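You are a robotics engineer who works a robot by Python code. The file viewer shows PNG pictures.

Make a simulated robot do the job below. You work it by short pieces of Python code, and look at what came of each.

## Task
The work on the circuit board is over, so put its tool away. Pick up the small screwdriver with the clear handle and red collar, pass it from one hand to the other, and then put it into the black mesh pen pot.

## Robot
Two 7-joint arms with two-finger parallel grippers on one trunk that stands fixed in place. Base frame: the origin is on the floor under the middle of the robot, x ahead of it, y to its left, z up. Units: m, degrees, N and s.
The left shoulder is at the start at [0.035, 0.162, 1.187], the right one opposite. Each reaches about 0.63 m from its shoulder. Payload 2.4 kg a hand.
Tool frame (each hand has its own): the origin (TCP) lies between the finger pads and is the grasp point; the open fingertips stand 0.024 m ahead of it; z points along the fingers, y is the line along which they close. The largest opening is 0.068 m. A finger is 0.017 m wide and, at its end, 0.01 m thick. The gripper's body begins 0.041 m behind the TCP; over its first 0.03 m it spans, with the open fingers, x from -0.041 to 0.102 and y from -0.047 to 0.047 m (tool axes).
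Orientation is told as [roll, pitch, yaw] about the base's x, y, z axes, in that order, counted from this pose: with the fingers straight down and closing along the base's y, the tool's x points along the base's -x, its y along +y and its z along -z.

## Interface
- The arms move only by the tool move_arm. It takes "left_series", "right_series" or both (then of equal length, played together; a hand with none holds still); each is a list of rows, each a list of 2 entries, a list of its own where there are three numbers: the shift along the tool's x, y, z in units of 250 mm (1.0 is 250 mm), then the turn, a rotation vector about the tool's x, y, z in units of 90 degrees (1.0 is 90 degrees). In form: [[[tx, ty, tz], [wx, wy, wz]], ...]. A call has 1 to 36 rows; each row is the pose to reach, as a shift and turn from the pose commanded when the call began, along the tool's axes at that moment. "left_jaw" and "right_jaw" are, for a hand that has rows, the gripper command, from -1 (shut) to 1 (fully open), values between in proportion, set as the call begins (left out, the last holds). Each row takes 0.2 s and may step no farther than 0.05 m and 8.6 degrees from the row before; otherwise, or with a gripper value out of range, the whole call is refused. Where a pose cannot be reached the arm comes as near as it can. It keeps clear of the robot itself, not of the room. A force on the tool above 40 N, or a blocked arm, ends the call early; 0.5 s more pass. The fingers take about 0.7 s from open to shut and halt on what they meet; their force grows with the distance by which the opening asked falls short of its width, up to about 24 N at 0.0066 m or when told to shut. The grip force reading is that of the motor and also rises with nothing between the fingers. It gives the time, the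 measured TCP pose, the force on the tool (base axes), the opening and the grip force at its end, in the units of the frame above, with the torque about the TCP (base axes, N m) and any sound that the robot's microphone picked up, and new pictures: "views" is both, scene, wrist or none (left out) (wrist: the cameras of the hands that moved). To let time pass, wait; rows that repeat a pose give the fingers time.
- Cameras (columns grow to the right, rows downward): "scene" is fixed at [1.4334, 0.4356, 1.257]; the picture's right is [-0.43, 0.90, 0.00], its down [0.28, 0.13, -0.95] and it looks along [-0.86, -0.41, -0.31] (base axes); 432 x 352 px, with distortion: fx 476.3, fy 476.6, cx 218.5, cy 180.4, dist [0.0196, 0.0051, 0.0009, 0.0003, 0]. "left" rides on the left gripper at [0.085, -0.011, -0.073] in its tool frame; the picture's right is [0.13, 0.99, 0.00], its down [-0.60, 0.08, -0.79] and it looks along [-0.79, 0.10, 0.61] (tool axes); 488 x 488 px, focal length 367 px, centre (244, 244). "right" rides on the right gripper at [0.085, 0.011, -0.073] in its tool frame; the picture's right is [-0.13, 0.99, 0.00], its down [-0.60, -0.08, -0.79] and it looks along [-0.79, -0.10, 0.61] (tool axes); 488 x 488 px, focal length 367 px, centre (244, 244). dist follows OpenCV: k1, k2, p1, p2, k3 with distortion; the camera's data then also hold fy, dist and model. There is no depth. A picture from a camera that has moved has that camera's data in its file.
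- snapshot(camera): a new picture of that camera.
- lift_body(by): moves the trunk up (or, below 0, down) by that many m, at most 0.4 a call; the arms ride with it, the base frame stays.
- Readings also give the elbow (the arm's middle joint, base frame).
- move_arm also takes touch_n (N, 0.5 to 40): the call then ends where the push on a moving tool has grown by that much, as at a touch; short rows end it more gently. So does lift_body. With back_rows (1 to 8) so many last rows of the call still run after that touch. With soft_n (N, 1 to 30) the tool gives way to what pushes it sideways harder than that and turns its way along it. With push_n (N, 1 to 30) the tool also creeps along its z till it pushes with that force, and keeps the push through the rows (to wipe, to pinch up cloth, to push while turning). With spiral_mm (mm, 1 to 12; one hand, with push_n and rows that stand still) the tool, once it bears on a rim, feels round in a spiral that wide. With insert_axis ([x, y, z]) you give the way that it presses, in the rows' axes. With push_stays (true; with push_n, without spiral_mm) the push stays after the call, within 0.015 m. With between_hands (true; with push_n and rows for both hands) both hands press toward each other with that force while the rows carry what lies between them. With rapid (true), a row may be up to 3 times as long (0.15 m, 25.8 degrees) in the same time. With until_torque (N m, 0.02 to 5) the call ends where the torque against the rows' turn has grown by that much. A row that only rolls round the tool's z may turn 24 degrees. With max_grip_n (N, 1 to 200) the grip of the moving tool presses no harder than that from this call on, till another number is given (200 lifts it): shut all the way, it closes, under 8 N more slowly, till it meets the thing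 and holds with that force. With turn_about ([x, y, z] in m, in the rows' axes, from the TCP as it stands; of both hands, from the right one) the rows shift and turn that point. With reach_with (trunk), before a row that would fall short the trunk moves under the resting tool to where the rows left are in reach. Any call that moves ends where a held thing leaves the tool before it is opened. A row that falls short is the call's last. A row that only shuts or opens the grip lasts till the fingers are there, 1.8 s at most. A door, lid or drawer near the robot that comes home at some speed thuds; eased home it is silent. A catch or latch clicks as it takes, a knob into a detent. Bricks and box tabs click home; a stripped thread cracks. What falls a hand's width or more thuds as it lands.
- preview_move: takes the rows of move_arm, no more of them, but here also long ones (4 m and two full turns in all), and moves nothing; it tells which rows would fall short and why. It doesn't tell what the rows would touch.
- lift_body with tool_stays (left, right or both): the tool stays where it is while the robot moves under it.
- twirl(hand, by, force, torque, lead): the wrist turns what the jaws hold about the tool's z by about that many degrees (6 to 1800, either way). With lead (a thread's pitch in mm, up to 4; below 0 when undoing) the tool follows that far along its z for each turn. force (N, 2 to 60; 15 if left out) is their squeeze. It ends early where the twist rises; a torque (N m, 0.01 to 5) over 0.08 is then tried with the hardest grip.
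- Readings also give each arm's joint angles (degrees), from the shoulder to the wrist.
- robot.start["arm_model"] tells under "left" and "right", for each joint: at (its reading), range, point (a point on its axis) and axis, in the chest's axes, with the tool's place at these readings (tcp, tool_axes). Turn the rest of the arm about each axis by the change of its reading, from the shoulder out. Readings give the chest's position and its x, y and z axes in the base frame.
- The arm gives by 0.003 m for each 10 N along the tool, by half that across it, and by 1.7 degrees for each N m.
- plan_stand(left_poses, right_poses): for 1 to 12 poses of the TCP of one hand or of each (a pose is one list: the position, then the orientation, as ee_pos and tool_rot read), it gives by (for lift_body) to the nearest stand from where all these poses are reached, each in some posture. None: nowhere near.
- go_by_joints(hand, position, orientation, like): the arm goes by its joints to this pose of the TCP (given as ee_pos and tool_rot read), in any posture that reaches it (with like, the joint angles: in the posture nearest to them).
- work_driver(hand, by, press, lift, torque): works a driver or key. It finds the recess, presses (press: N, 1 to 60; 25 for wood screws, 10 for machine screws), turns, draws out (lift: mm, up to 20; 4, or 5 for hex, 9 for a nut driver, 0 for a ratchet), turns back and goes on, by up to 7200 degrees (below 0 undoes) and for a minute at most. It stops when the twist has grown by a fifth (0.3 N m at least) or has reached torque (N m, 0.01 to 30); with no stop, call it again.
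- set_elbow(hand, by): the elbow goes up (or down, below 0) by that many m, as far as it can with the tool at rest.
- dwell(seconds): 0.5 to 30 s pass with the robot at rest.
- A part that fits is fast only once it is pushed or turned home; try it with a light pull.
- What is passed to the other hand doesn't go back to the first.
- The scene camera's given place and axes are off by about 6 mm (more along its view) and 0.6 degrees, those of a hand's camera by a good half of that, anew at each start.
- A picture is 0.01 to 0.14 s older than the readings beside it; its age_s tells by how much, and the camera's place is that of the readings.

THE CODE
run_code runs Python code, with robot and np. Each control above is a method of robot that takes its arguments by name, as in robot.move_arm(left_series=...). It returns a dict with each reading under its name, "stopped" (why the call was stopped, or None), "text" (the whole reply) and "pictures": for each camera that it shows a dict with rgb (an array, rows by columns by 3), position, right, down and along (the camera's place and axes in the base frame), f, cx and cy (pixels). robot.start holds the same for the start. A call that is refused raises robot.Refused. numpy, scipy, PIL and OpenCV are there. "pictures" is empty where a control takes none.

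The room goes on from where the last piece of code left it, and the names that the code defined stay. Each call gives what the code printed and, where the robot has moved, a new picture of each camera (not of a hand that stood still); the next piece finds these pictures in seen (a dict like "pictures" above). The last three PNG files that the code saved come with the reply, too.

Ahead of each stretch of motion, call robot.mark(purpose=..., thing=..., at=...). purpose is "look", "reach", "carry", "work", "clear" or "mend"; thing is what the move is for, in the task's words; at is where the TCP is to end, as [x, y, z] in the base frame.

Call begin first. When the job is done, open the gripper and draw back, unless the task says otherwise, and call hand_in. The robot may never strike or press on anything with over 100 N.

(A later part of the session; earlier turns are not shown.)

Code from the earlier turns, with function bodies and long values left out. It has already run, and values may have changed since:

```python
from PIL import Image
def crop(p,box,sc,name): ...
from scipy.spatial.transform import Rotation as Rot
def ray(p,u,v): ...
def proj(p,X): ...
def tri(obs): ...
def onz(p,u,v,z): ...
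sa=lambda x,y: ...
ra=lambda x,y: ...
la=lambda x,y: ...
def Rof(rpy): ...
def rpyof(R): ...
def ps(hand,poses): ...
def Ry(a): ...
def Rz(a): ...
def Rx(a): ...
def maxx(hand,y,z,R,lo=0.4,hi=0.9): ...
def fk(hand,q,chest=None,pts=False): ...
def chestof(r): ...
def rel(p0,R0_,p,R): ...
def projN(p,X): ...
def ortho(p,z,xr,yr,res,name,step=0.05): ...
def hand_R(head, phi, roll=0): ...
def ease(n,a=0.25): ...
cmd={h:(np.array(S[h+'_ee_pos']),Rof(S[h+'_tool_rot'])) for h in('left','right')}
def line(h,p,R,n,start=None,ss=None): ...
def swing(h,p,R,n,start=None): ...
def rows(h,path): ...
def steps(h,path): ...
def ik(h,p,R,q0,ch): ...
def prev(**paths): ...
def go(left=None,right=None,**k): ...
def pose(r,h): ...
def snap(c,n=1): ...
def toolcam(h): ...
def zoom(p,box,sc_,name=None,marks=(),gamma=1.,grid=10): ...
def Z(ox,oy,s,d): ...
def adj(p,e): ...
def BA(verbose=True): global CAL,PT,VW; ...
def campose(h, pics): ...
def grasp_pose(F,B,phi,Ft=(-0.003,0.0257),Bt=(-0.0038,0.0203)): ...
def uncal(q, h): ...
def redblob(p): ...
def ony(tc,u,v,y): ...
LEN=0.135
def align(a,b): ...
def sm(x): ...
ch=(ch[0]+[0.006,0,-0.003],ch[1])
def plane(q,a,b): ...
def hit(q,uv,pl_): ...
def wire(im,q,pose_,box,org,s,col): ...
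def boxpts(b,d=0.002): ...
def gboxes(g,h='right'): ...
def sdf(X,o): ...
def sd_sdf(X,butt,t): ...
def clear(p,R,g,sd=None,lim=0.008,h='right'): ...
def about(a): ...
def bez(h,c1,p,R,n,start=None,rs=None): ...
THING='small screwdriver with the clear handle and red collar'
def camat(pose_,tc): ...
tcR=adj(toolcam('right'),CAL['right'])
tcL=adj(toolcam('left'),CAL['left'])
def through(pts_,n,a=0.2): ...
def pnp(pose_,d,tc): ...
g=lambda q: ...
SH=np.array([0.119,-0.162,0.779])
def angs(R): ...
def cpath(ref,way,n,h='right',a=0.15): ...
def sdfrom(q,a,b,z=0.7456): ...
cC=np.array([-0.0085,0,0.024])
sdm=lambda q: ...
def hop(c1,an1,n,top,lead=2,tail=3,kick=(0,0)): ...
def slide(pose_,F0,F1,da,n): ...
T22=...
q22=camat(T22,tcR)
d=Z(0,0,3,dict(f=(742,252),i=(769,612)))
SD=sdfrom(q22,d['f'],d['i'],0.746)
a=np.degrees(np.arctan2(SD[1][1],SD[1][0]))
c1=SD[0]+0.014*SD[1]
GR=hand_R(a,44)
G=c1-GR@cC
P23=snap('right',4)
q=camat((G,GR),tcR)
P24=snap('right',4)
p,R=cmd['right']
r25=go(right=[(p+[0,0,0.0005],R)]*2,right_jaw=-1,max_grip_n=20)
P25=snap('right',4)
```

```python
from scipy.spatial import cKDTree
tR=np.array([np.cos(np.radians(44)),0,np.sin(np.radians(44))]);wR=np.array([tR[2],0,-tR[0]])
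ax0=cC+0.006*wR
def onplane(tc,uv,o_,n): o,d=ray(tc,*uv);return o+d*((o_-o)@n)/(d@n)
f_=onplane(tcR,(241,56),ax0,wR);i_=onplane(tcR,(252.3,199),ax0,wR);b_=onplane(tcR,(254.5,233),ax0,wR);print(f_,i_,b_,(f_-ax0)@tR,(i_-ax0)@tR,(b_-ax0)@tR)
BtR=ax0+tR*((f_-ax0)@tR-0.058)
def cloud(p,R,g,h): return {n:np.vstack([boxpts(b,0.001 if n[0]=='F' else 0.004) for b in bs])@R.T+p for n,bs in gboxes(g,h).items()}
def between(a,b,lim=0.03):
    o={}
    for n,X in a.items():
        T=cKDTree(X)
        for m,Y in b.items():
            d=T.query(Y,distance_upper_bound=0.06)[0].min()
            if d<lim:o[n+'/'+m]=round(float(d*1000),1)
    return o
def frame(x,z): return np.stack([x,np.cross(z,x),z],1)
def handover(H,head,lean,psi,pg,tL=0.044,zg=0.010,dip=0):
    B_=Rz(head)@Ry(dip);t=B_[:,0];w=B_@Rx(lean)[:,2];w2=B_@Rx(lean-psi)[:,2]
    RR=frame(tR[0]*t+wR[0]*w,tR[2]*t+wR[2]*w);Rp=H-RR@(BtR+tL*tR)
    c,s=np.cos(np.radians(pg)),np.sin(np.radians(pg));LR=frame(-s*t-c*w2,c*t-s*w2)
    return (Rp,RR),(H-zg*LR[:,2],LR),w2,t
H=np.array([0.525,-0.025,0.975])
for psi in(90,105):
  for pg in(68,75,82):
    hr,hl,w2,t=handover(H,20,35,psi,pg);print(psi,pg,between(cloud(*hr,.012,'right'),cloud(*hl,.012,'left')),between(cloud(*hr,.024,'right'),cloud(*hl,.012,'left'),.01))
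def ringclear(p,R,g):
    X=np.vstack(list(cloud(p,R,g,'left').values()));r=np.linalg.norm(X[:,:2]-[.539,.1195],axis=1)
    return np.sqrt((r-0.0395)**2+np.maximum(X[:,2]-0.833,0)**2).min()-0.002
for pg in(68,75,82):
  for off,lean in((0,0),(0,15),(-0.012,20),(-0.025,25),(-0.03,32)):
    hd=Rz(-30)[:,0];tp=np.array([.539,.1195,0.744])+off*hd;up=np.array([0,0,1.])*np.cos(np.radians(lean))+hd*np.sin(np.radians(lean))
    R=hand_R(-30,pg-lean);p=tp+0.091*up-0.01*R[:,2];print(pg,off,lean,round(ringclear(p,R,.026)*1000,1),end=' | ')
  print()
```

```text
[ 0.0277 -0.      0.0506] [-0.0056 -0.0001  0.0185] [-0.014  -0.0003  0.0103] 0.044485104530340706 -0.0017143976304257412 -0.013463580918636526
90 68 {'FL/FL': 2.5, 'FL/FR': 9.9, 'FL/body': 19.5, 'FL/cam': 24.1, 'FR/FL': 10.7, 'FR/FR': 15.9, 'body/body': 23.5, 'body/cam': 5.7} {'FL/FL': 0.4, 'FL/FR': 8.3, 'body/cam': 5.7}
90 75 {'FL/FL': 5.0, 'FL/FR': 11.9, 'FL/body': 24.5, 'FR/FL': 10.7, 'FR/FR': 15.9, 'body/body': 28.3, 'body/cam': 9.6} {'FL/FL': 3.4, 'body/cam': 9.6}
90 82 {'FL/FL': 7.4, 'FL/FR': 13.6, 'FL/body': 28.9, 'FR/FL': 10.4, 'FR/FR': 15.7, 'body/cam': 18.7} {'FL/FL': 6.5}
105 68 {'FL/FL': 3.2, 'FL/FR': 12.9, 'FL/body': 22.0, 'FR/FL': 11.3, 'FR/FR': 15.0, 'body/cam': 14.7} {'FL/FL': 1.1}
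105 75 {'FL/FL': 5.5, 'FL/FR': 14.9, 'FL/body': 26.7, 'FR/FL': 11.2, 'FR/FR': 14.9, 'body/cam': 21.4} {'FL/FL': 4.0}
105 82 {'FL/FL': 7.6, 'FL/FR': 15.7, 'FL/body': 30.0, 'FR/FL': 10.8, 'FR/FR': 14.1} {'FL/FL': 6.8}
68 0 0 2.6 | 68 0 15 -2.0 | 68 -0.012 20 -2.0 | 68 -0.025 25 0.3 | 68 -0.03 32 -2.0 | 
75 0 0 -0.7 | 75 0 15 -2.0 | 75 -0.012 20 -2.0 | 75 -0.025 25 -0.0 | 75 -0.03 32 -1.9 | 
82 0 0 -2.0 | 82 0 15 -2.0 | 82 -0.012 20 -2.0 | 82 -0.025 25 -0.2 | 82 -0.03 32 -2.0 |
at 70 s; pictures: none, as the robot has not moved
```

```python
for psi in(120,150,180):
  for pg in(60,66,72):
    for tL in(0.037,0.042):
      hr,hl,w2,t=handover(H,20,35,psi,pg,tL,0.014);print(psi,pg,tL,between(cloud(*hr,.012,'right'),cloud(*hl,.012,'left'),.012),between(cloud(*hr,.022,'right'),cloud(*hl,.012,'left'),.008),between({'b':cloud(*hr,.012,'right')['body']},{'c':cloud(*hl,.012,'left')['cam']},.06))
for pg,tL in((60,.037),(60,.042),(66,.037),(66,.042),(72,.037)):
  for off,lean in((0,0),(-0.008,0),(0,15),(-0.012,12),(-0.012,20),(-0.025,25),(-0.028,30)):
    hd=Rz(-30)[:,0];tp=np.array([.539,.1195,0.744])+off*hd;up=np.array([0,0,1.])*np.cos(np.radians(lean))+hd*np.sin(np.radians(lean))
    R=hand_R(-30,pg-lean);p=tp+(0.135-tL)*up-0.014*R[:,2];print(pg,tL,off,lean,round(ringclear(p,R,.024)*1000,1),end=' | ')
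  print()
```

```text
120 60 0.037 {'FL/FL': 0.1, 'FL/FR': 8.3, 'FR/FL': 6.6, 'FR/FR': 9.1} {'FL/FL': 0.1} {'b/c': 20.9}
120 60 0.042 {'FL/FL': 0.4, 'FL/FR': 11.6, 'FR/FL': 10.4} {'FL/FL': 0.2} {'b/c': 18.4}
120 66 0.037 {'FL/FL': 0.3, 'FL/FR': 9.8, 'FR/FL': 6.4, 'FR/FR': 8.8} {'FL/FL': 0.1} {'b/c': 29.4}
120 66 0.042 {'FL/FL': 1.9, 'FR/FL': 10.4} {'FL/FL': 0.6} {'b/c': 27.4}
120 72 0.037 {'FL/FL': 0.2, 'FL/FR': 10.8, 'FR/FL': 6.2, 'FR/FR': 8.0} {'FL/FL': 0.1, 'FR/FR': 8.0} {'b/c': 35.8}
120 72 0.042 {'FL/FL': 3.6, 'FR/FL': 10.3} {'FL/FL': 2.3} {'b/c': 34.5}
150 60 0.037 {'FL/FL': 0.3, 'FL/FR': 11.3, 'FR/FL': 9.8, 'FR/FR': 6.1} {'FL/FL': 0.1, 'FR/FR': 6.5} {'b/c': 32.3}
150 60 0.042 {'FL/FL': 4.1, 'FR/FR': 10.2} {'FL/FL': 3.6} {'b/c': 29.8}
150 66 0.037 {'FL/FL': 0.8, 'FR/FL': 9.7, 'FR/FR': 5.8} {'FL/FL': 0.3, 'FR/FR': 6.1} {'b/c': 41.2}
150 66 0.042 {'FL/FL': 5.2, 'FR/FR': 10.2} {'FL/FL': 4.7} {'b/c': 39.2}
150 72 0.037 {'FL/FL': 1.5, 'FR/FL': 9.5, 'FR/FR': 5.3} {'FL/FL': 1.4, 'FR/FR': 5.5} {'b/c': 50.5}
150 72 0.042 {'FL/FL': 6.0, 'FR/FR': 10.0} {'FL/FL': 5.7} {'b/c': 48.9}
180 60 0.037 {'FL/FL': 4.2, 'FR/FR': 4.2} {'FL/FL': 4.2, 'FR/FR': 4.2} {'b/c': 41.8}
180 60 0.042 {'FL/FL': 8.5, 'FR/FR': 8.5} {} {'b/c': 39.3}
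180 66 0.037 {'FL/FL': 4.2, 'FR/FR': 4.2} {'FL/FL': 4.2, 'FR/FR': 4.2} {'b/c': 51.2}
180 66 0.042 {'FL/FL': 8.7, 'FR/FR': 8.7} {} {'b/c': 49.2}
180 72 0.037 {'FL/FL': 4.0, 'FR/FR': 4.0} {'FL/FL': 4.0, 'FR/FR': 4.0} {}
180 72 0.042 {'FL/FL': 8.8, 'FR/FR': 8.8} {} {'b/c': 59.3}
60 0.037 0 0 11.5 | 60 0.037 -0.008 0 8.0 | 60 0.037 0 15 -2.0 | 60 0.037 -0.012 12 8.8 | 60 0.037 -0.012 20 -1.9 | 60 0.037 -0.025 25 1.0 | 60 0.037 -0.028 30 -2.0 | 
60 0.042 0 0 7.7 | 60 0.042 -0.008 0 4.2 | 60 0.042 0 15 -2.0 | 60 0.042 -0.012 12 7.6 | 60 0.042 -0.012 20 -2.0 | 60 0.042 -0.025 25 2.7 | 60 0.042 -0.028 30 -0.4 | 
66 0.037 0 0 9.7 | 66 0.037 -0.008 0 6.7 | 66 0.037 0 15 -2.0 | 66 0.037 -0.012 12 9.3 | 66 0.037 -0.012 20 -1.8 | 66 0.037 -0.025 25 0.8 | 66 0.037 -0.028 30 -1.9 | 
66 0.042 0 0 5.5 | 66 0.042 -0.008 0 2.4 | 66 0.042 0 15 -2.0 | 66 0.042 -0.012 12 7.9 | 66 0.042 -0.012 20 -1.9 | 66 0.042 -0.025 25 2.5 | 66 0.042 -0.028 30 -0.7 | 
72 0.037 0 0 7.4 | 72 0.037 -0.008 0 5.1 | 72 0.037 0 15 -2.0 | 72 0.037 -0.012 12 9.6 | 72 0.037 -0.012 20 -1.3 | 72 0.037 -0.025 25 0.7 | 72 0.037 -0.028 30 -1.9 |
at 70 s; pictures: none, as the robot has not moved
```

```python
PSI,PG,TL,ZG=140,68,0.043,0.012
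cmd['left']=pose(r25,'left');cmd['right']=pose(r25,'right')
ang=lambda A,B:np.degrees(Rot.from_matrix(A.T@B).magnitude())
res=[]
for head in(-10,0,10,20,30):
  for lean in(50,70,90,110):
    for dip in(0,20,40):
      hr,hl,w2,t=handover(H,head,lean,PSI,PG,TL,ZG,dip);a1=ang(cmd['right'][1],hr[1]);a2=ang(cmd['left'][1],hl[1]);res.append((max(a1,a2)+0.3*a2,head,lean,dip,round(a1),round(a2)))
H=np.array([0.50,-0.015,0.985])
for c in sorted(res)[:6]:
    hr,hl,w2,t=handover(H,c[1],c[2],PSI,PG,TL,ZG,c[3]);print(c[1:],np.round(angs(hr[1])),np.round(angs(hl[1])))
    for h,g_ in(('right',hr),('left',hl)):
        q=np.array(r25[h+'_joint angles'])
        for p,R in line(h,*g_,6): q,e=ik(h,p,R,q,ch)
        print('   ',h,q.round(),round(e,1),fk(h,q,ch,True)[2][3],fk(h,q,ch,True)[2][5])
```

```text
(30, 50, 40, 70, 50) [ 97.  37. 102.] [-43.  76.  52.]
    right [154.   4. -49.  13. -77. 115.  48.] 52.9 [ 0.2877 -0.156   0.9518] [ 0.4426 -0.1517  1.1113]
    left [ 138.   29.  -61.   91. -101.   61.  -21.] 0.0 [0.3141 0.2605 0.8833] [0.3733 0.1023 1.0279]
(20, 50, 40, 75, 52) [ 87.  37. 102.] [-53.  76.  52.]
    right [155.   3. -46.  13. -84. 113.  55.] 41.0 [ 0.2835 -0.1528  0.9557] [ 0.4345 -0.1456  1.1187]
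    left [133.  29. -56.  85. -90.  60. -37.] 0.0 [0.3216 0.2594 0.869 ] [0.3956 0.1226 1.0279]
(30, 50, 20, 59, 70) [78. 48. 76.] [-39.  83.  71.]
    right [154.   5. -46.  13. -80. 109.  36.] 9.7 [ 0.2872 -0.163   0.9523] [ 0.4417 -0.1652  1.1122]
    left [ 137.   32.  -64.   98. -112.   56.  -29.] 0.0 [0.312  0.2697 0.8781] [0.3633 0.0965 1.0079]
(20, 50, 20, 64, 72) [68. 48. 76.] [-49.  83.  71.]
    right [152.   9. -48.  28. -81. 106.  52.] 0.1 [ 0.2949 -0.1794  0.9435] [ 0.4267 -0.1529  1.1206]
    left [131.  32. -58.  94. -99.  52. -46.] 0.0 [0.3188 0.2718 0.8608] [0.3847 0.1186 1.0079]
(10, 50, 20, 70, 74) [58. 48. 76.] [-59.  83.  71.]
    right [149.  14. -48.  45. -84. 102.  69.] 0.0 [ 0.3017 -0.1981  0.9325] [ 0.4039 -0.1381  1.1206]
    left [126.  30. -50.  87. -87.  54. -64.] 0.0 [0.3284 0.2643 0.845 ] [0.4097 0.1366 1.0078]
(10, 50, 40, 81, 56) [ 77.  37. 102.] [-63.  76.  52.]
    right [157.   2. -48.  13. -85. 112.  63.] 30.3 [ 0.2789 -0.1482  0.9595] [ 0.4256 -0.1367  1.1262]
    left [129.  26. -49.  78. -80.  63. -53.] 0.0 [0.33   0.2502 0.8585] [0.4211 0.1386 1.0279]
at 70 s; pictures: none, as the robot has not moved
```

```python
H=np.array([0.51,-0.015,0.965])
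hr,hl,w2,tH=handover(H,22,80,PSI,PG,TL,ZG,12);print(np.round(angs(hr[1])),np.round(angs(hl[1])),ang(cmd['right'][1],hr[1]),ang(cmd['left'][1],hl[1]),w2)
print(between(cloud(*hr,.012,'right'),cloud(*hl,.012,'left')),between(cloud(*hr,.012,'right'),cloud(*hl,.036,'left'),.015))
p0_,R0_=cmd['right']
up=line('right',p0_+[-0.003,0,0.03],R0_,5)
n=18
pr=bez('right',up[-1][0]+[-0.03,0.01,0.10],*hr,n,start=up[-1],rs=np.r_[0,ease(n-1)])
pl=line('left',hl[0]+0.045*w2,hl[1],n)
fin=line('left',*hl,5,start=pl[-1])
print(steps('right',up+pr),steps('left',pl),prev(right=up+pr+[pr[-1]]*5,left=[cmd['left']]*5+pl+fin))
for h,pa in(('right',up+pr),('left',pl+fin)):
    q=np.array(r25[h+'_joint angles'])
    for i,(p,R) in enumerate(pa):
        q,e=ik(h,p,R,q,ch)
        if i%4==2:print(h,q.round(),round(e,1),fk(h,q,ch,True)[2][3],p+R@(BtR+LEN*tR) if h=='right' else p)
print([between(cloud(*a_,.012,'right'),cloud(*b_,.036,'left'),.035) for a_,b_ in list(zip(pr,pl))[9::2]])
print([clear(p,R,.012,None,0.02) for p,R in pr[:9:2]])
```

```text
[69. 75. 92.] [-49.  58.  89.] 86.38399219248626 86.97958613132744 [-0.228   0.8419  0.4891]
{'FL/FL': 5.3, 'FL/FR': 15.7, 'FL/body': 28.2, 'FR/FL': 12.6, 'FR/FR': 11.7} {'FL/FL': 5.7}
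(np.float64(0.021845238964834642), np.float64(6.7752150739204975)) (np.float64(0.005489871282695479), np.float64(6.442932306024268)) every row is in reach
right [115.  28. -52.  46. -93.  82. -32.] 0.0 [ 0.3393 -0.2559  0.8063] [ 0.7041 -0.0571  0.765 ]
right [118.  27. -52.  43. -92.  84. -32.] 0.0 [ 0.3394 -0.2516  0.8179] [ 0.7012 -0.0566  0.7827]
right [126.  23. -49.  33. -87.  92. -18.] 0.0 [ 0.3375 -0.2374  0.8478] [ 0.6884 -0.0517  0.8329]
right [126.  26. -43.  43. -79.  94.  17.] 0.0 [ 0.3326 -0.2478  0.8508] [ 0.6614 -0.0346  0.8859]
right [123.  30. -38.  67. -73.  83.  60.] 0.0 [ 0.329  -0.2651  0.8369] [ 0.6183 -0.0017  0.9293]
right [122.  31. -37.  78. -74.  75.  81.] 0.0 [ 0.3274 -0.2694  0.8347] [0.5934 0.0187 0.9459]
left [142.  37. -52.  81. -73.  82.   1.] 0.0 [0.289  0.2911 0.8935] [0.4403 0.0711 1.0103]
left [142.  32. -53.  76. -76.  84. -25.] 0.0 [0.2979 0.2743 0.8974] [0.4562 0.0589 1.0052]
left [142.  28. -54.  71. -79.  85. -52.] 0.0 [0.3049 0.2568 0.9017] [0.4731 0.046  0.9998]
left [142.  24. -55.  67. -83.  84. -77.] 0.0 [0.3098 0.2416 0.9047] [0.4889 0.0338 0.9947]
left [142.  23. -56.  66. -84.  83. -83.] 0.0 [0.3122 0.2364 0.9043] [0.4942 0.0266 0.991 ]
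left [140.  19. -58.  68. -87.  79. -80.] 0.0 [0.3216 0.2214 0.8971] [ 0.5034 -0.0073  0.9714]
[{}, {}, {}, {}, {'FL/FL': 28.4}]
[{}, {}, {}, {}, {}]
at 70 s; pictures: scene
```

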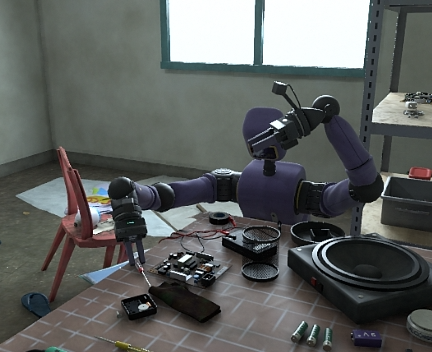

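```python
def red2(p,box=(200,10,290,140)):
    im=p['rgb'].astype(int);m=np.zeros(im.shape[:2],bool);m[box[1]:box[3],box[0]:box[2]]=1;m&=(im[...,0]>2*im[...,1])&(im[...,0]>70)&(im[...,2]>0.9*im[...,1])
    v,u=np.nonzero(m);return np.array([u.mean(),v.mean(),len(u)]) if len(u) else np.zeros(3)
robot.mark(purpose='carry',thing=THING,at=[float(x) for x in hr[0]])
b0=red2(P25)
r26=go(right=up,views='wrist');b1=red2(r26['pictures']['right']);print(b0,b1)
if not r26['stopped'] and np.abs(b1-b0)[:2].max()<2 and abs(b1[2]/b0[2]-1)<0.08:
    r27=go(left=pl,right=pr)
    P27={c:snap(c,4) for c in('right','left','scene')};print(red2(P27['right']))
    ql=camat(cmd['left'],tcL)
    sdw=lambda ps_,ss=(0,0.011,0.043,0.058,LEN):[ps_[0]+ps_[1]@(BtR+s*tR) for s in ss]
    zoom(P27['left'],(100,0,400,260),4,'a.png',[proj(ql,X) for X in sdw(cmd['right'])],gamma=.8,grid=20)
    crop(P27['scene'],(160,80,320,200),8,'b.png')
```

```text
clock: 71.6
left_ee_pos: [0.4363, 0.0742, 1.0115]
left_tool_rot: [-0.2, 65.0, 124.9]
left_force: [0.7, -1.0, 0.7]
left_moment: [0.02, -0.01, 0.01]
left_finger_gap: 0.0359
left_finger_force: 0.1
left_joint angles: [142.4, 38.3, -51.8, 81.9, -72.8, 81.3, 7.2]
left_elbow: [0.2793, 0.2948, 0.8973]
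right_ee_pos: [0.6144, -0.1568, 0.7932]
right_tool_rot: [-0.5, 43.7, -132.3]
right_force: [0.0, -1.5, 0.6]
right_moment: [-0.01, -0.03, -0.01]
right_finger_gap: 0.012
right_finger_force: 17.5
right_joint angles: [117.7, 27.2, -52.3, 43.2, -92.7, 83.5, -32.6]
right_elbow: [0.3315, -0.2549, 0.8194]
right joints allow a turn about the tool's z of: [200.0, -130.0]
trunk travel left (down, up): [-0.002, 0.848]
chest position: [0.1006, -0.001, 0.7886]
chest axes: [[0.921, 0.0, -0.3895], [0.0, 1.0, 0.0], [0.3895, 0.0, 0.921]]
[ 241.8431   73.4478 1217.    ] [ 241.884    73.7391 1215.    ]
clock: 76.4
left_ee_pos: [0.4938, 0.0306, 0.9931]
left_tool_rot: [-57.6, 0.6, 40.8]
left_force: [-0.1, -0.4, 0.4]
left_moment: [-0.01, 0.01, -0.01]
left_finger_gap: 0.0359
left_finger_force: 0.1
left_joint angles: [142.2, 23.1, -54.9, 65.8, -84.1, 84.4, -84.0]
left_elbow: [0.3026, 0.2371, 0.9072]
right_ee_pos: [0.4782, -0.0441, 0.9751]
right_tool_rot: [-74.7, -1.8, 159.0]
right_force: [0.0, 0.6, -1.3]
right_moment: [-0.02, 0.03, 0.0]
right_finger_gap: 0.012
right_finger_force: 18.7
right_joint angles: [122.0, 30.8, -37.6, 79.0, -73.8, 74.4, 81.3]
right_elbow: [0.3193, -0.2708, 0.8344]
left joints allow a turn about the tool's z of: [80.0, -260.0]
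right joints allow a turn about the tool's z of: [90.0, -250.0]
trunk travel left (down, up): [-0.002, 0.848]
chest position: [0.1005, -0.0012, 0.7886]
chest axes: [[0.9211, 0.0001, -0.3893], [0.0, 1.0, 0.0003], [0.3893, -0.0003, 0.9211]]
[ 242.467    73.0267 1122.    ]
at 76 s; pictures: scene, right, left, a.png, b.png
```

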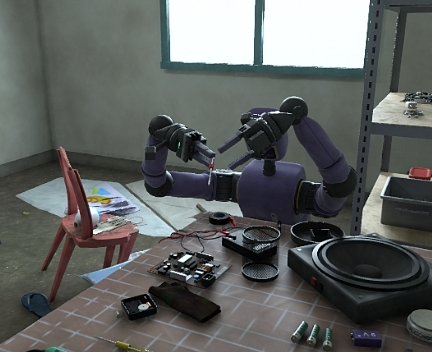

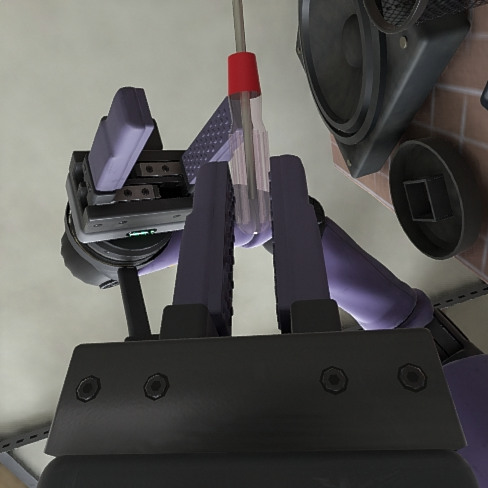

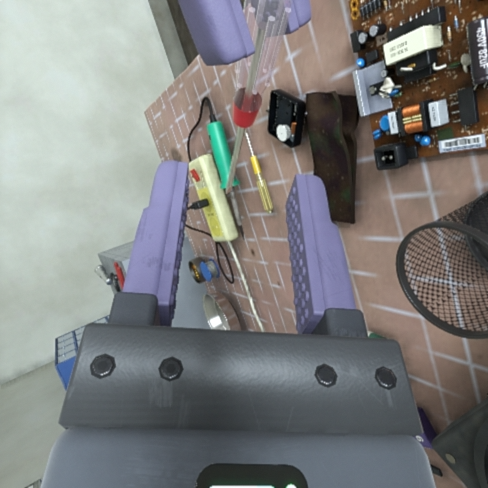

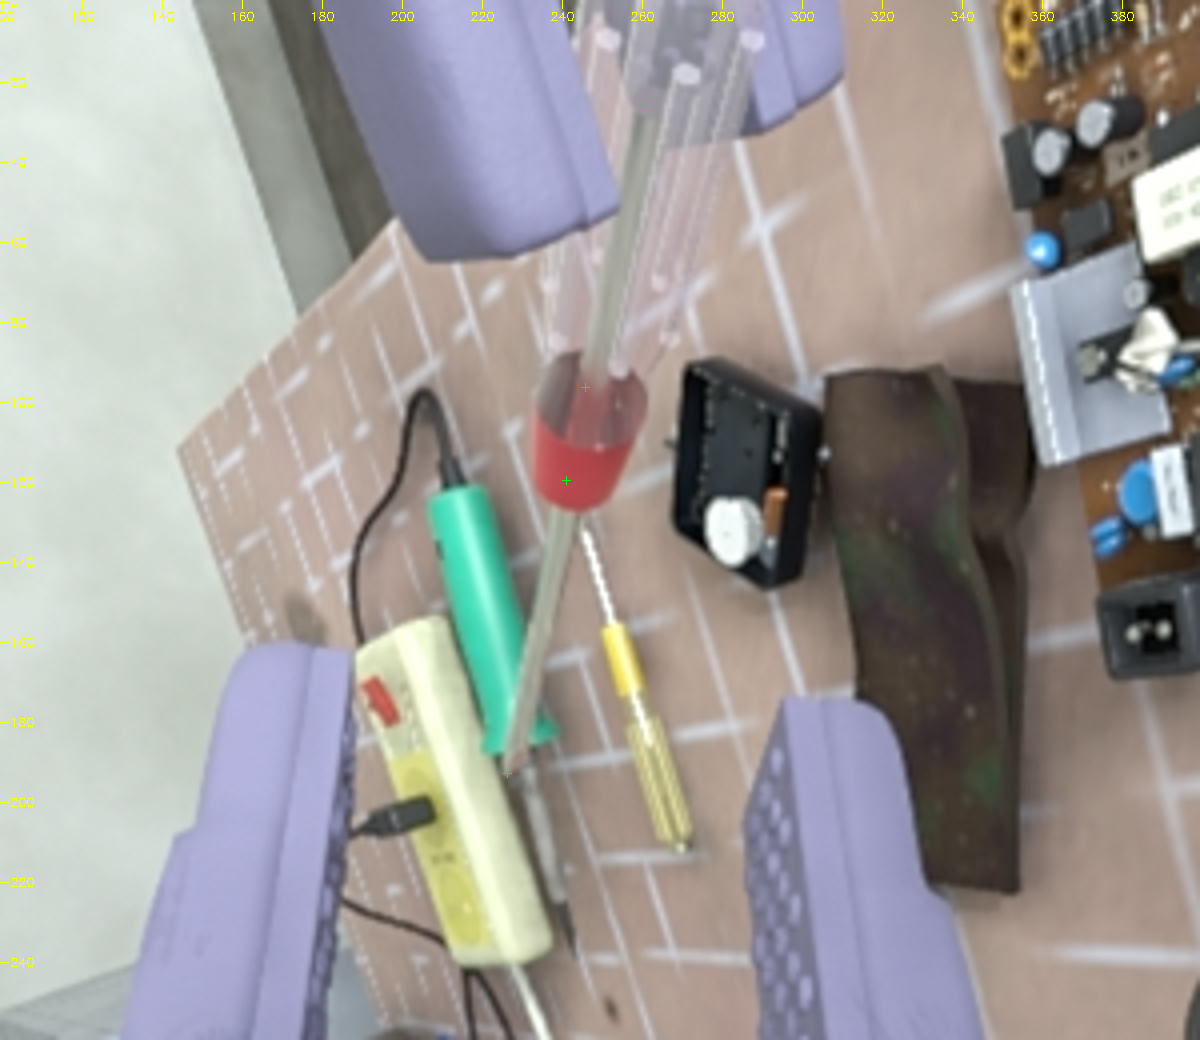

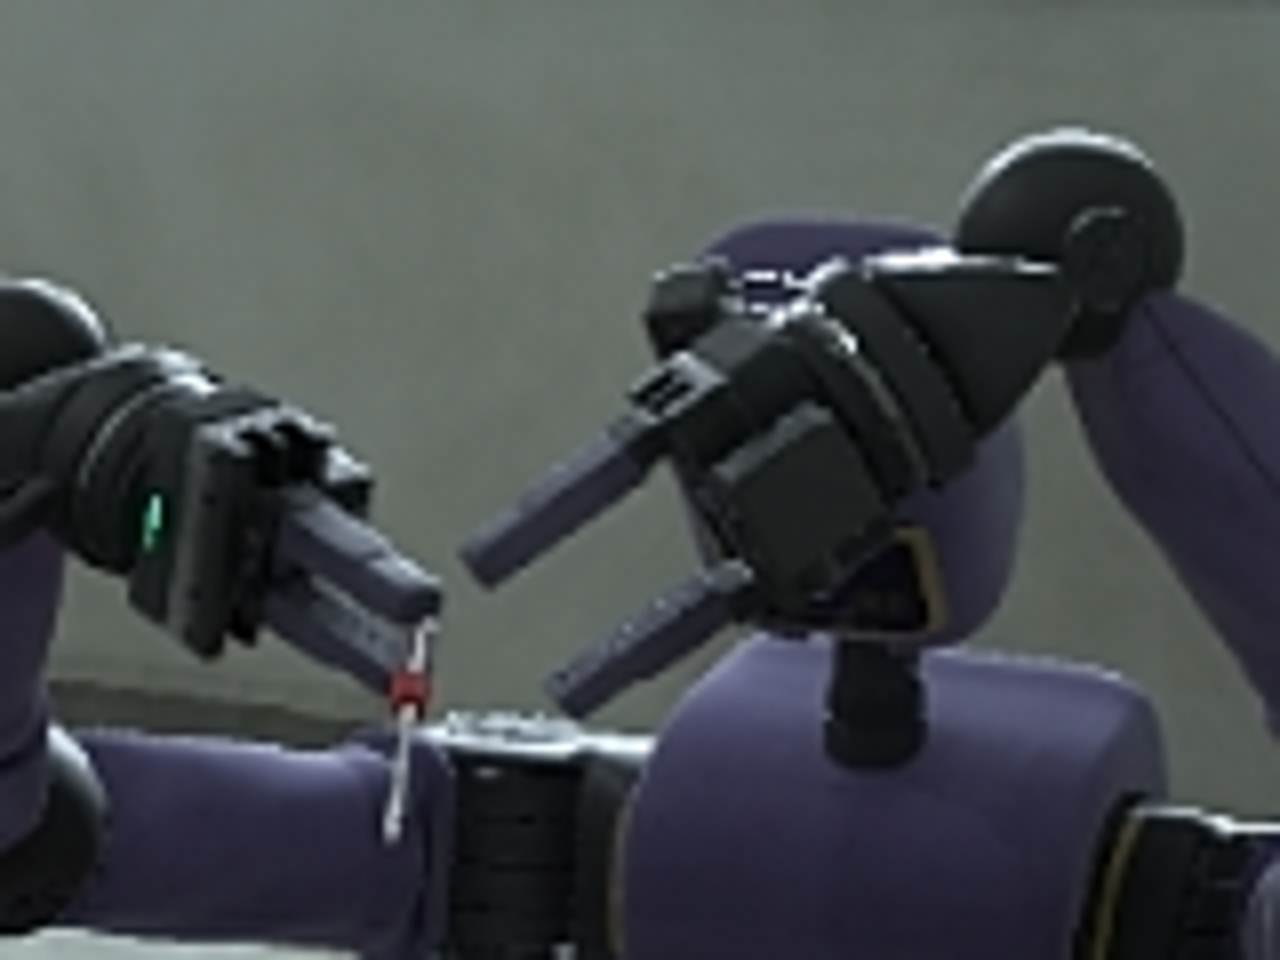

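```python
qr=camat(cmd['right'],tcR)
lf=lambda ps_,g:[ps_[0]+ps_[1]@np.array([x,y*(g/2+0.0005),0.0235]) for x in(-.0082,.0082) for y in(-1,1)]
zoom(P27['right'],(70,40,300,220),6,'a.png',[proj(qr,X) for X in lf(cmd['left'],0.036)],gamma=.7,grid=20)
for h in cmd: print(h,cmd[h][0],rpyof(cmd[h][1]),campose(h,[P27[h]])[0],rpyof(campose(h,[P27[h]])[1]))
```

```text
left [0.4931 0.0306 0.9934] [-57.9019   0.5479  40.9313] [0.492  0.0306 0.9943] [-57.6471   0.4736  41.0133]
right [ 0.4806 -0.0451  0.9762] [-74.5295  -1.8091 158.8079] [ 0.4791 -0.045   0.9753] [-74.6834  -1.7255 159.0764]
at 76 s; pictures: a.png
```

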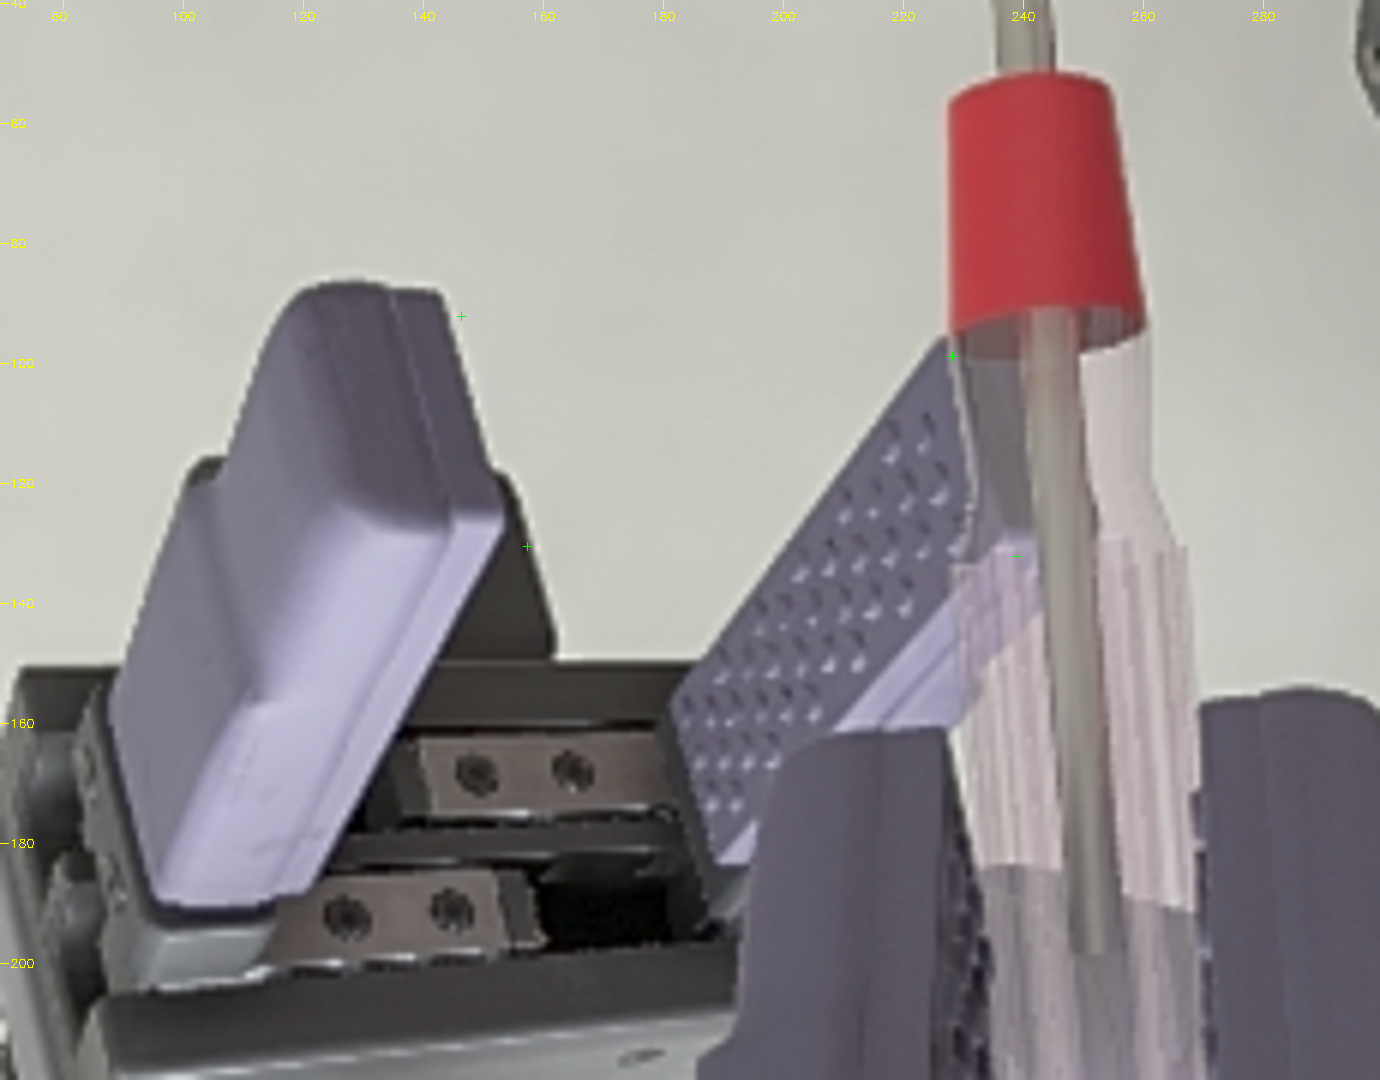

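```python
Lp=hl[0]-0.0015*tH+0.0009*hl[1][:,1]
robot.mark(purpose='reach',thing=THING,at=[float(x) for x in Lp])
r28=go(left=line('left',Lp,hl[1],7))
P28={c:snap(c,4) for c in('right','left')};print(red2(P28['right']))
zoom(P28['right'],(140,40,370,220),5,'a.png',[proj(qr,X) for X in lf(hl,0.036)],gamma=.7,grid=20)
zoom(P28['left'],(130,80,360,300),5,'b.png',[proj(camat(hl,tcL),X) for X in sdw(cmd['right'])],gamma=.8,grid=20);
```

```text
clock: 78.1
left_ee_pos: [0.5021, -0.0077, 0.9721]
left_tool_rot: [-57.5, 0.7, 40.9]
left_force: [-0.7, -0.2, 1.0]
left_moment: [0.01, 0.0, 0.05]
left_finger_gap: 0.0359
left_finger_force: 0.1
left_joint angles: [139.4, 19.3, -57.2, 68.6, -87.4, 79.4, -79.8]
left_elbow: [0.315, 0.2211, 0.9005]
right_ee_pos: [0.4782, -0.0444, 0.9751]
right_tool_rot: [-74.7, -1.8, 159.0]
right_force: [0.7, 0.0, -0.1]
right_moment: [0.0, 0.03, -0.02]
right_finger_gap: 0.012
right_finger_force: 17.9
right_joint angles: [122.0, 30.8, -37.6, 79.0, -73.8, 74.4, 81.3]
right_elbow: [0.3193, -0.2708, 0.8344]
left joints allow a turn about the tool's z of: [90.0, -250.0]
trunk travel left (down, up): [-0.002, 0.848]
chest position: [0.1006, -0.0015, 0.7886]
chest axes: [[0.9211, 0.0002, -0.3894], [0.0, 1.0, 0.0006], [0.3894, -0.0005, 0.9211]]
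[ 242.7367   73.0431 1090.    ]
at 78 s; pictures: scene, left, a.png, b.png
```

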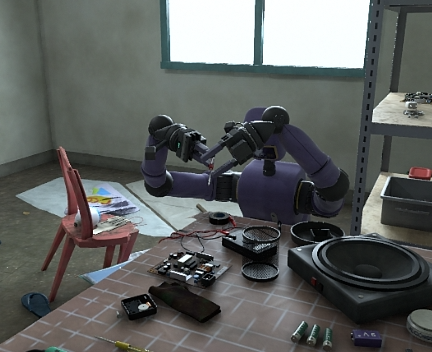

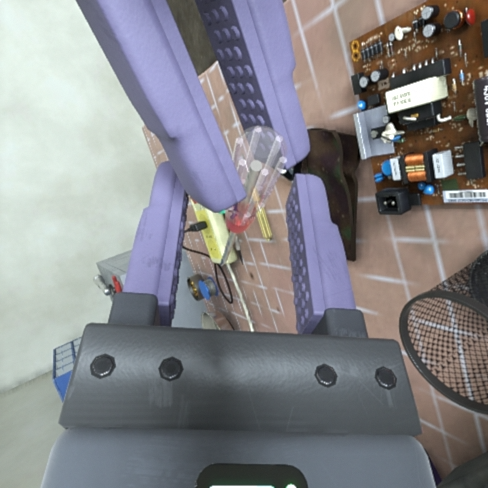

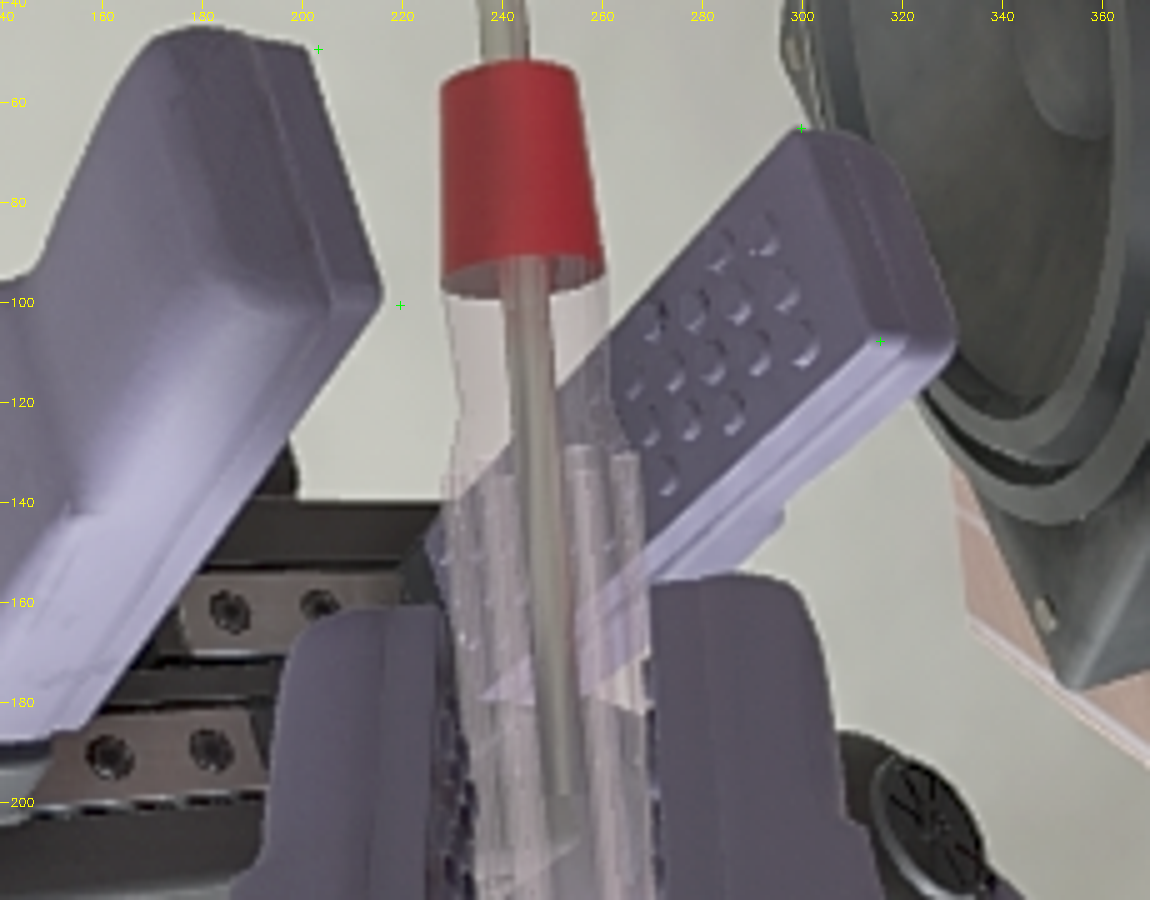

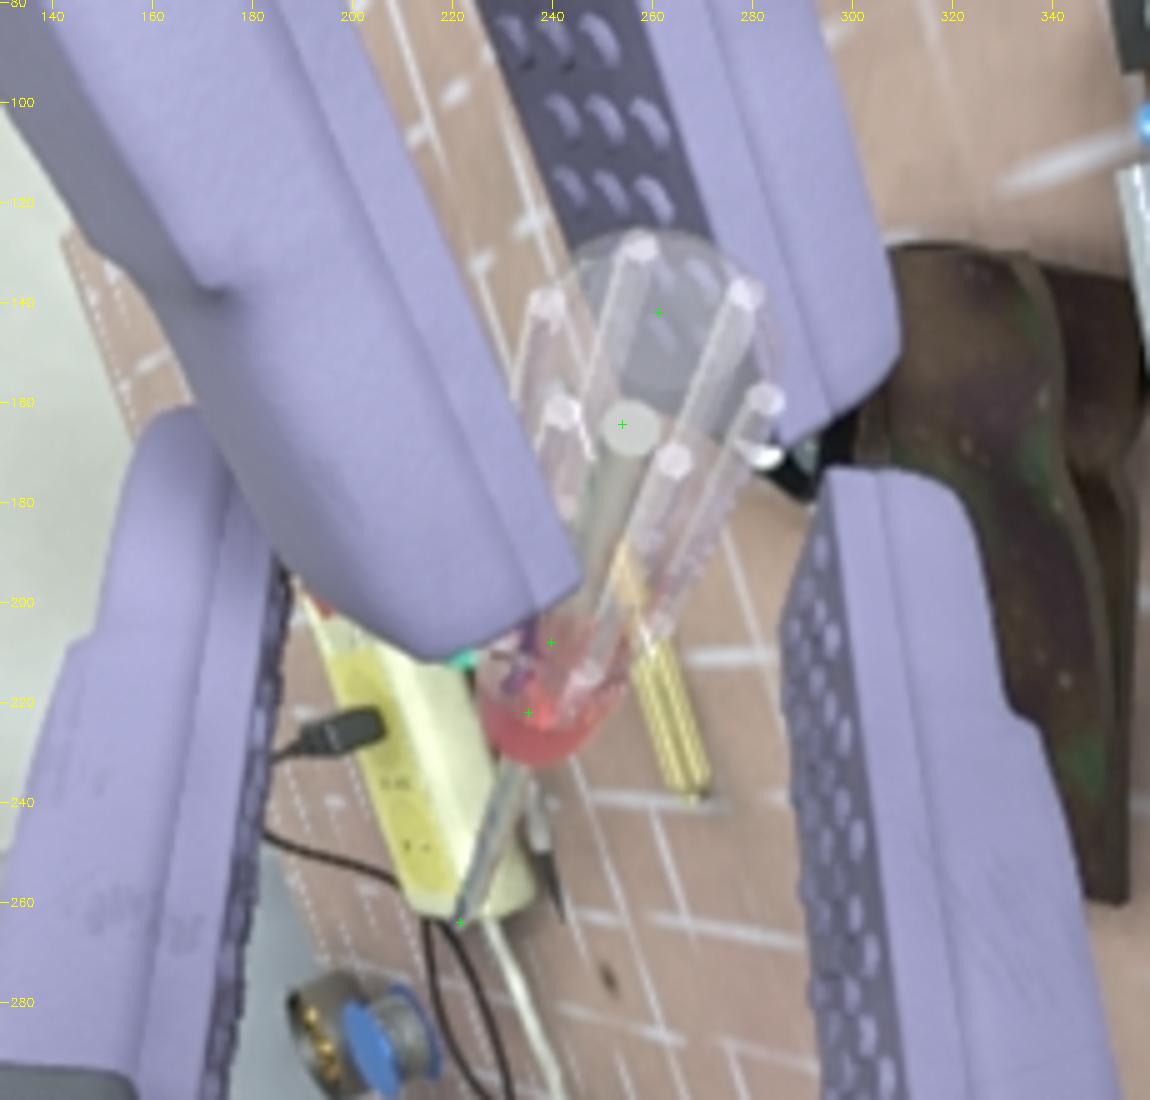

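```python
p,R=cmd['left']
r29=go(left=[(p+0.0004*R[:,1],R)]*2,left_jaw=-1,max_grip_n=20)
P29={c:snap(c,2) for c in('right','left')}
zoom(P29['right'],(140,40,370,260),4,'a.png',gamma=.7,grid=20)
zoom(P29['left'],(130,80,360,300),4,'b.png',[proj(camat(hl,tcL),X) for X in sdw(cmd['right'])],gamma=.8,grid=20);
```

```text
clock: 79.9
left_ee_pos: [0.5024, -0.007, 0.9717]
left_tool_rot: [-57.7, 0.6, 40.8]
left_force: [-0.7, -1.3, 0.5]
left_moment: [-0.05, 0.0, -0.04]
left_finger_gap: 0.0112
left_finger_force: 20.3
left_joint angles: [139.1, 19.6, -57.2, 69.3, -87.5, 79.1, -79.4]
left_elbow: [0.3155, 0.2212, 0.8993]
right_ee_pos: [0.4783, -0.0443, 0.975]
right_tool_rot: [-74.5, -1.7, 159.0]
right_force: [0.7, 1.0, -1.3]
right_moment: [0.0, 0.03, 0.02]
right_finger_gap: 0.012
right_finger_force: 18.3
right_joint angles: [121.9, 30.8, -37.6, 79.0, -73.8, 74.4, 81.3]
right_elbow: [0.3193, -0.2708, 0.8344]
left joints allow a turn about the tool's z of: [90.0, -250.0]
trunk travel left (down, up): [-0.002, 0.848]
chest position: [0.1006, -0.0014, 0.7886]
chest axes: [[0.9211, 0.0002, -0.3894], [0.0, 1.0, 0.0005], [0.3894, -0.0004, 0.9211]]
at 80 s; pictures: scene, left, a.png, b.png
```

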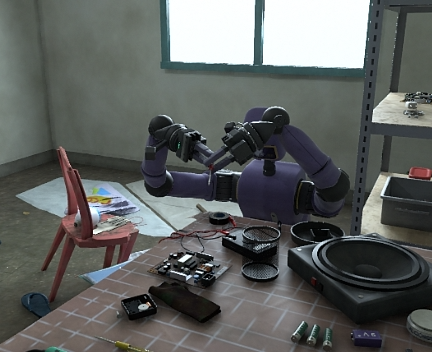

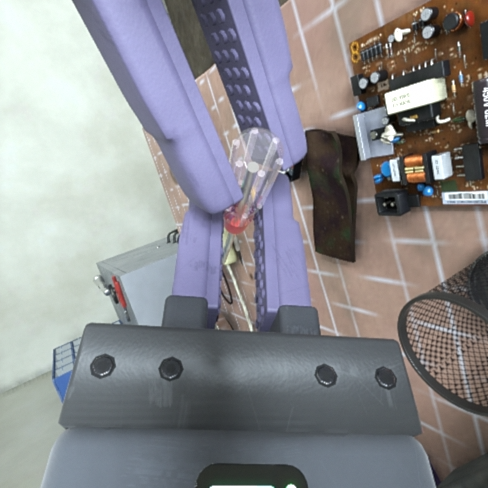

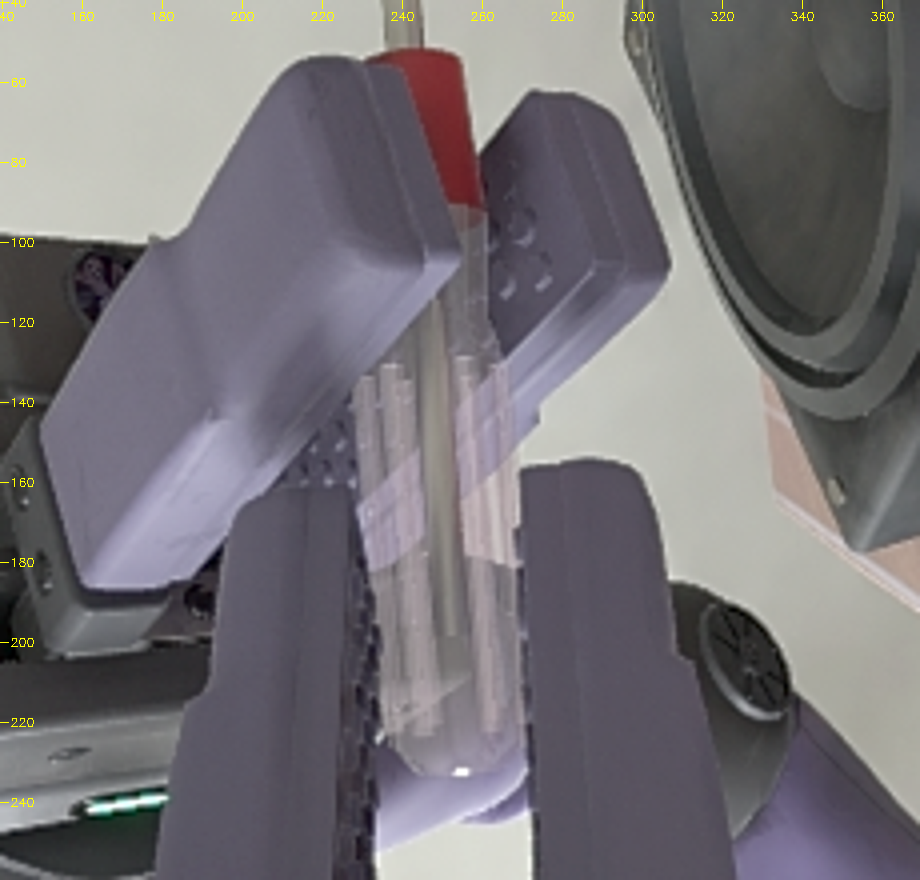

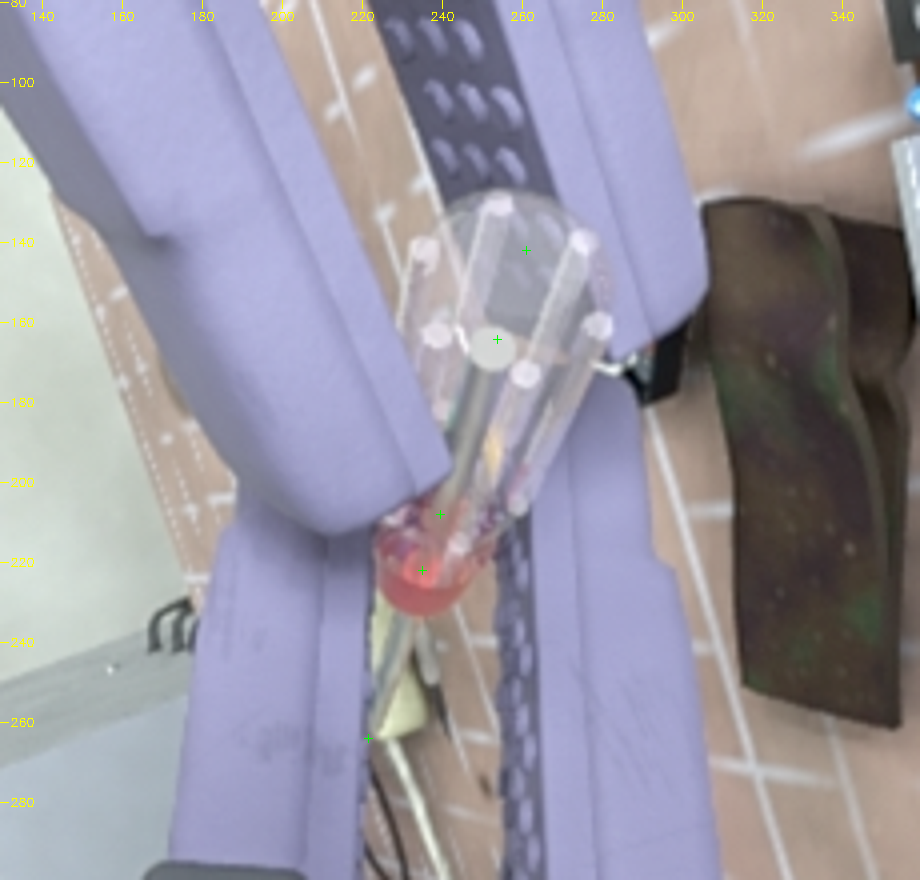

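```python
print([between(cloud(*hr,g_,'right'),cloud(*hl,.0112,'left'),.012) for g_ in(.02,.03,.045,.068)])
p,R=cmd['right'];back=p-0.085*R[:,2]
robot.mark(purpose='clear',thing=THING,at=[float(x) for x in back])
r30=robot.move_arm(right_series=[[[0,0,0],[0,0,0]]],right_jaw=0.028/0.068*2-1);print(r30['right_finger_gap'],r30['left_finger_gap'],r30['stopped'])
if r30['right_finger_gap']>0.022:
    r31=go(right=line('right',back,R,7))
P31={c:snap(c,4) for c in('right','left','scene')}
zoom(P31['left'],(130,80,360,300),4,'b.png',[proj(camat(hl,tcL),X) for X in sdw(hr)],gamma=.8,grid=20);
```

```text
[{'FL/FL': 4.6, 'FR/FR': 11.7}, {'FL/FL': 4.6}, {'FL/FL': 5.0}, {'FL/FL': 9.4, 'FL/body': 11.5}]
0.0278 0.0108 None
clock: 82.9
left_ee_pos: [0.5025, -0.0074, 0.9714]
left_tool_rot: [-57.6, 0.5, 40.8]
left_force: [0.1, 0.3, 0.7]
left_moment: [0.02, 0.0, 0.03]
left_finger_gap: 0.0108
left_finger_force: 19.1
left_joint angles: [139.1, 19.6, -57.2, 69.2, -87.5, 79.1, -79.5]
left_elbow: [0.3118, 0.2247, 0.8989]
right_ee_pos: [0.4504, -0.1213, 0.9979]
right_tool_rot: [-74.6, -1.8, 158.9]
right_force: [0.6, -0.1, -0.7]
right_moment: [0.01, 0.01, 0.0]
right_finger_gap: 0.0278
right_finger_force: 0.0
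right_joint angles: [125.2, 39.6, -32.4, 75.3, -66.3, 85.0, 78.2]
right_elbow: [0.2966, -0.3068, 0.8466]
right joints allow a turn about the tool's z of: [100.0, -250.0]
trunk travel left (down, up): [-0.002, 0.848]
chest position: [0.1005, -0.0017, 0.7884]
chest axes: [[0.9211, 0.0003, -0.3892], [0.0, 1.0, 0.0009], [0.3892, -0.0008, 0.9211]]
at 83 s; pictures: scene, right, b.png
```

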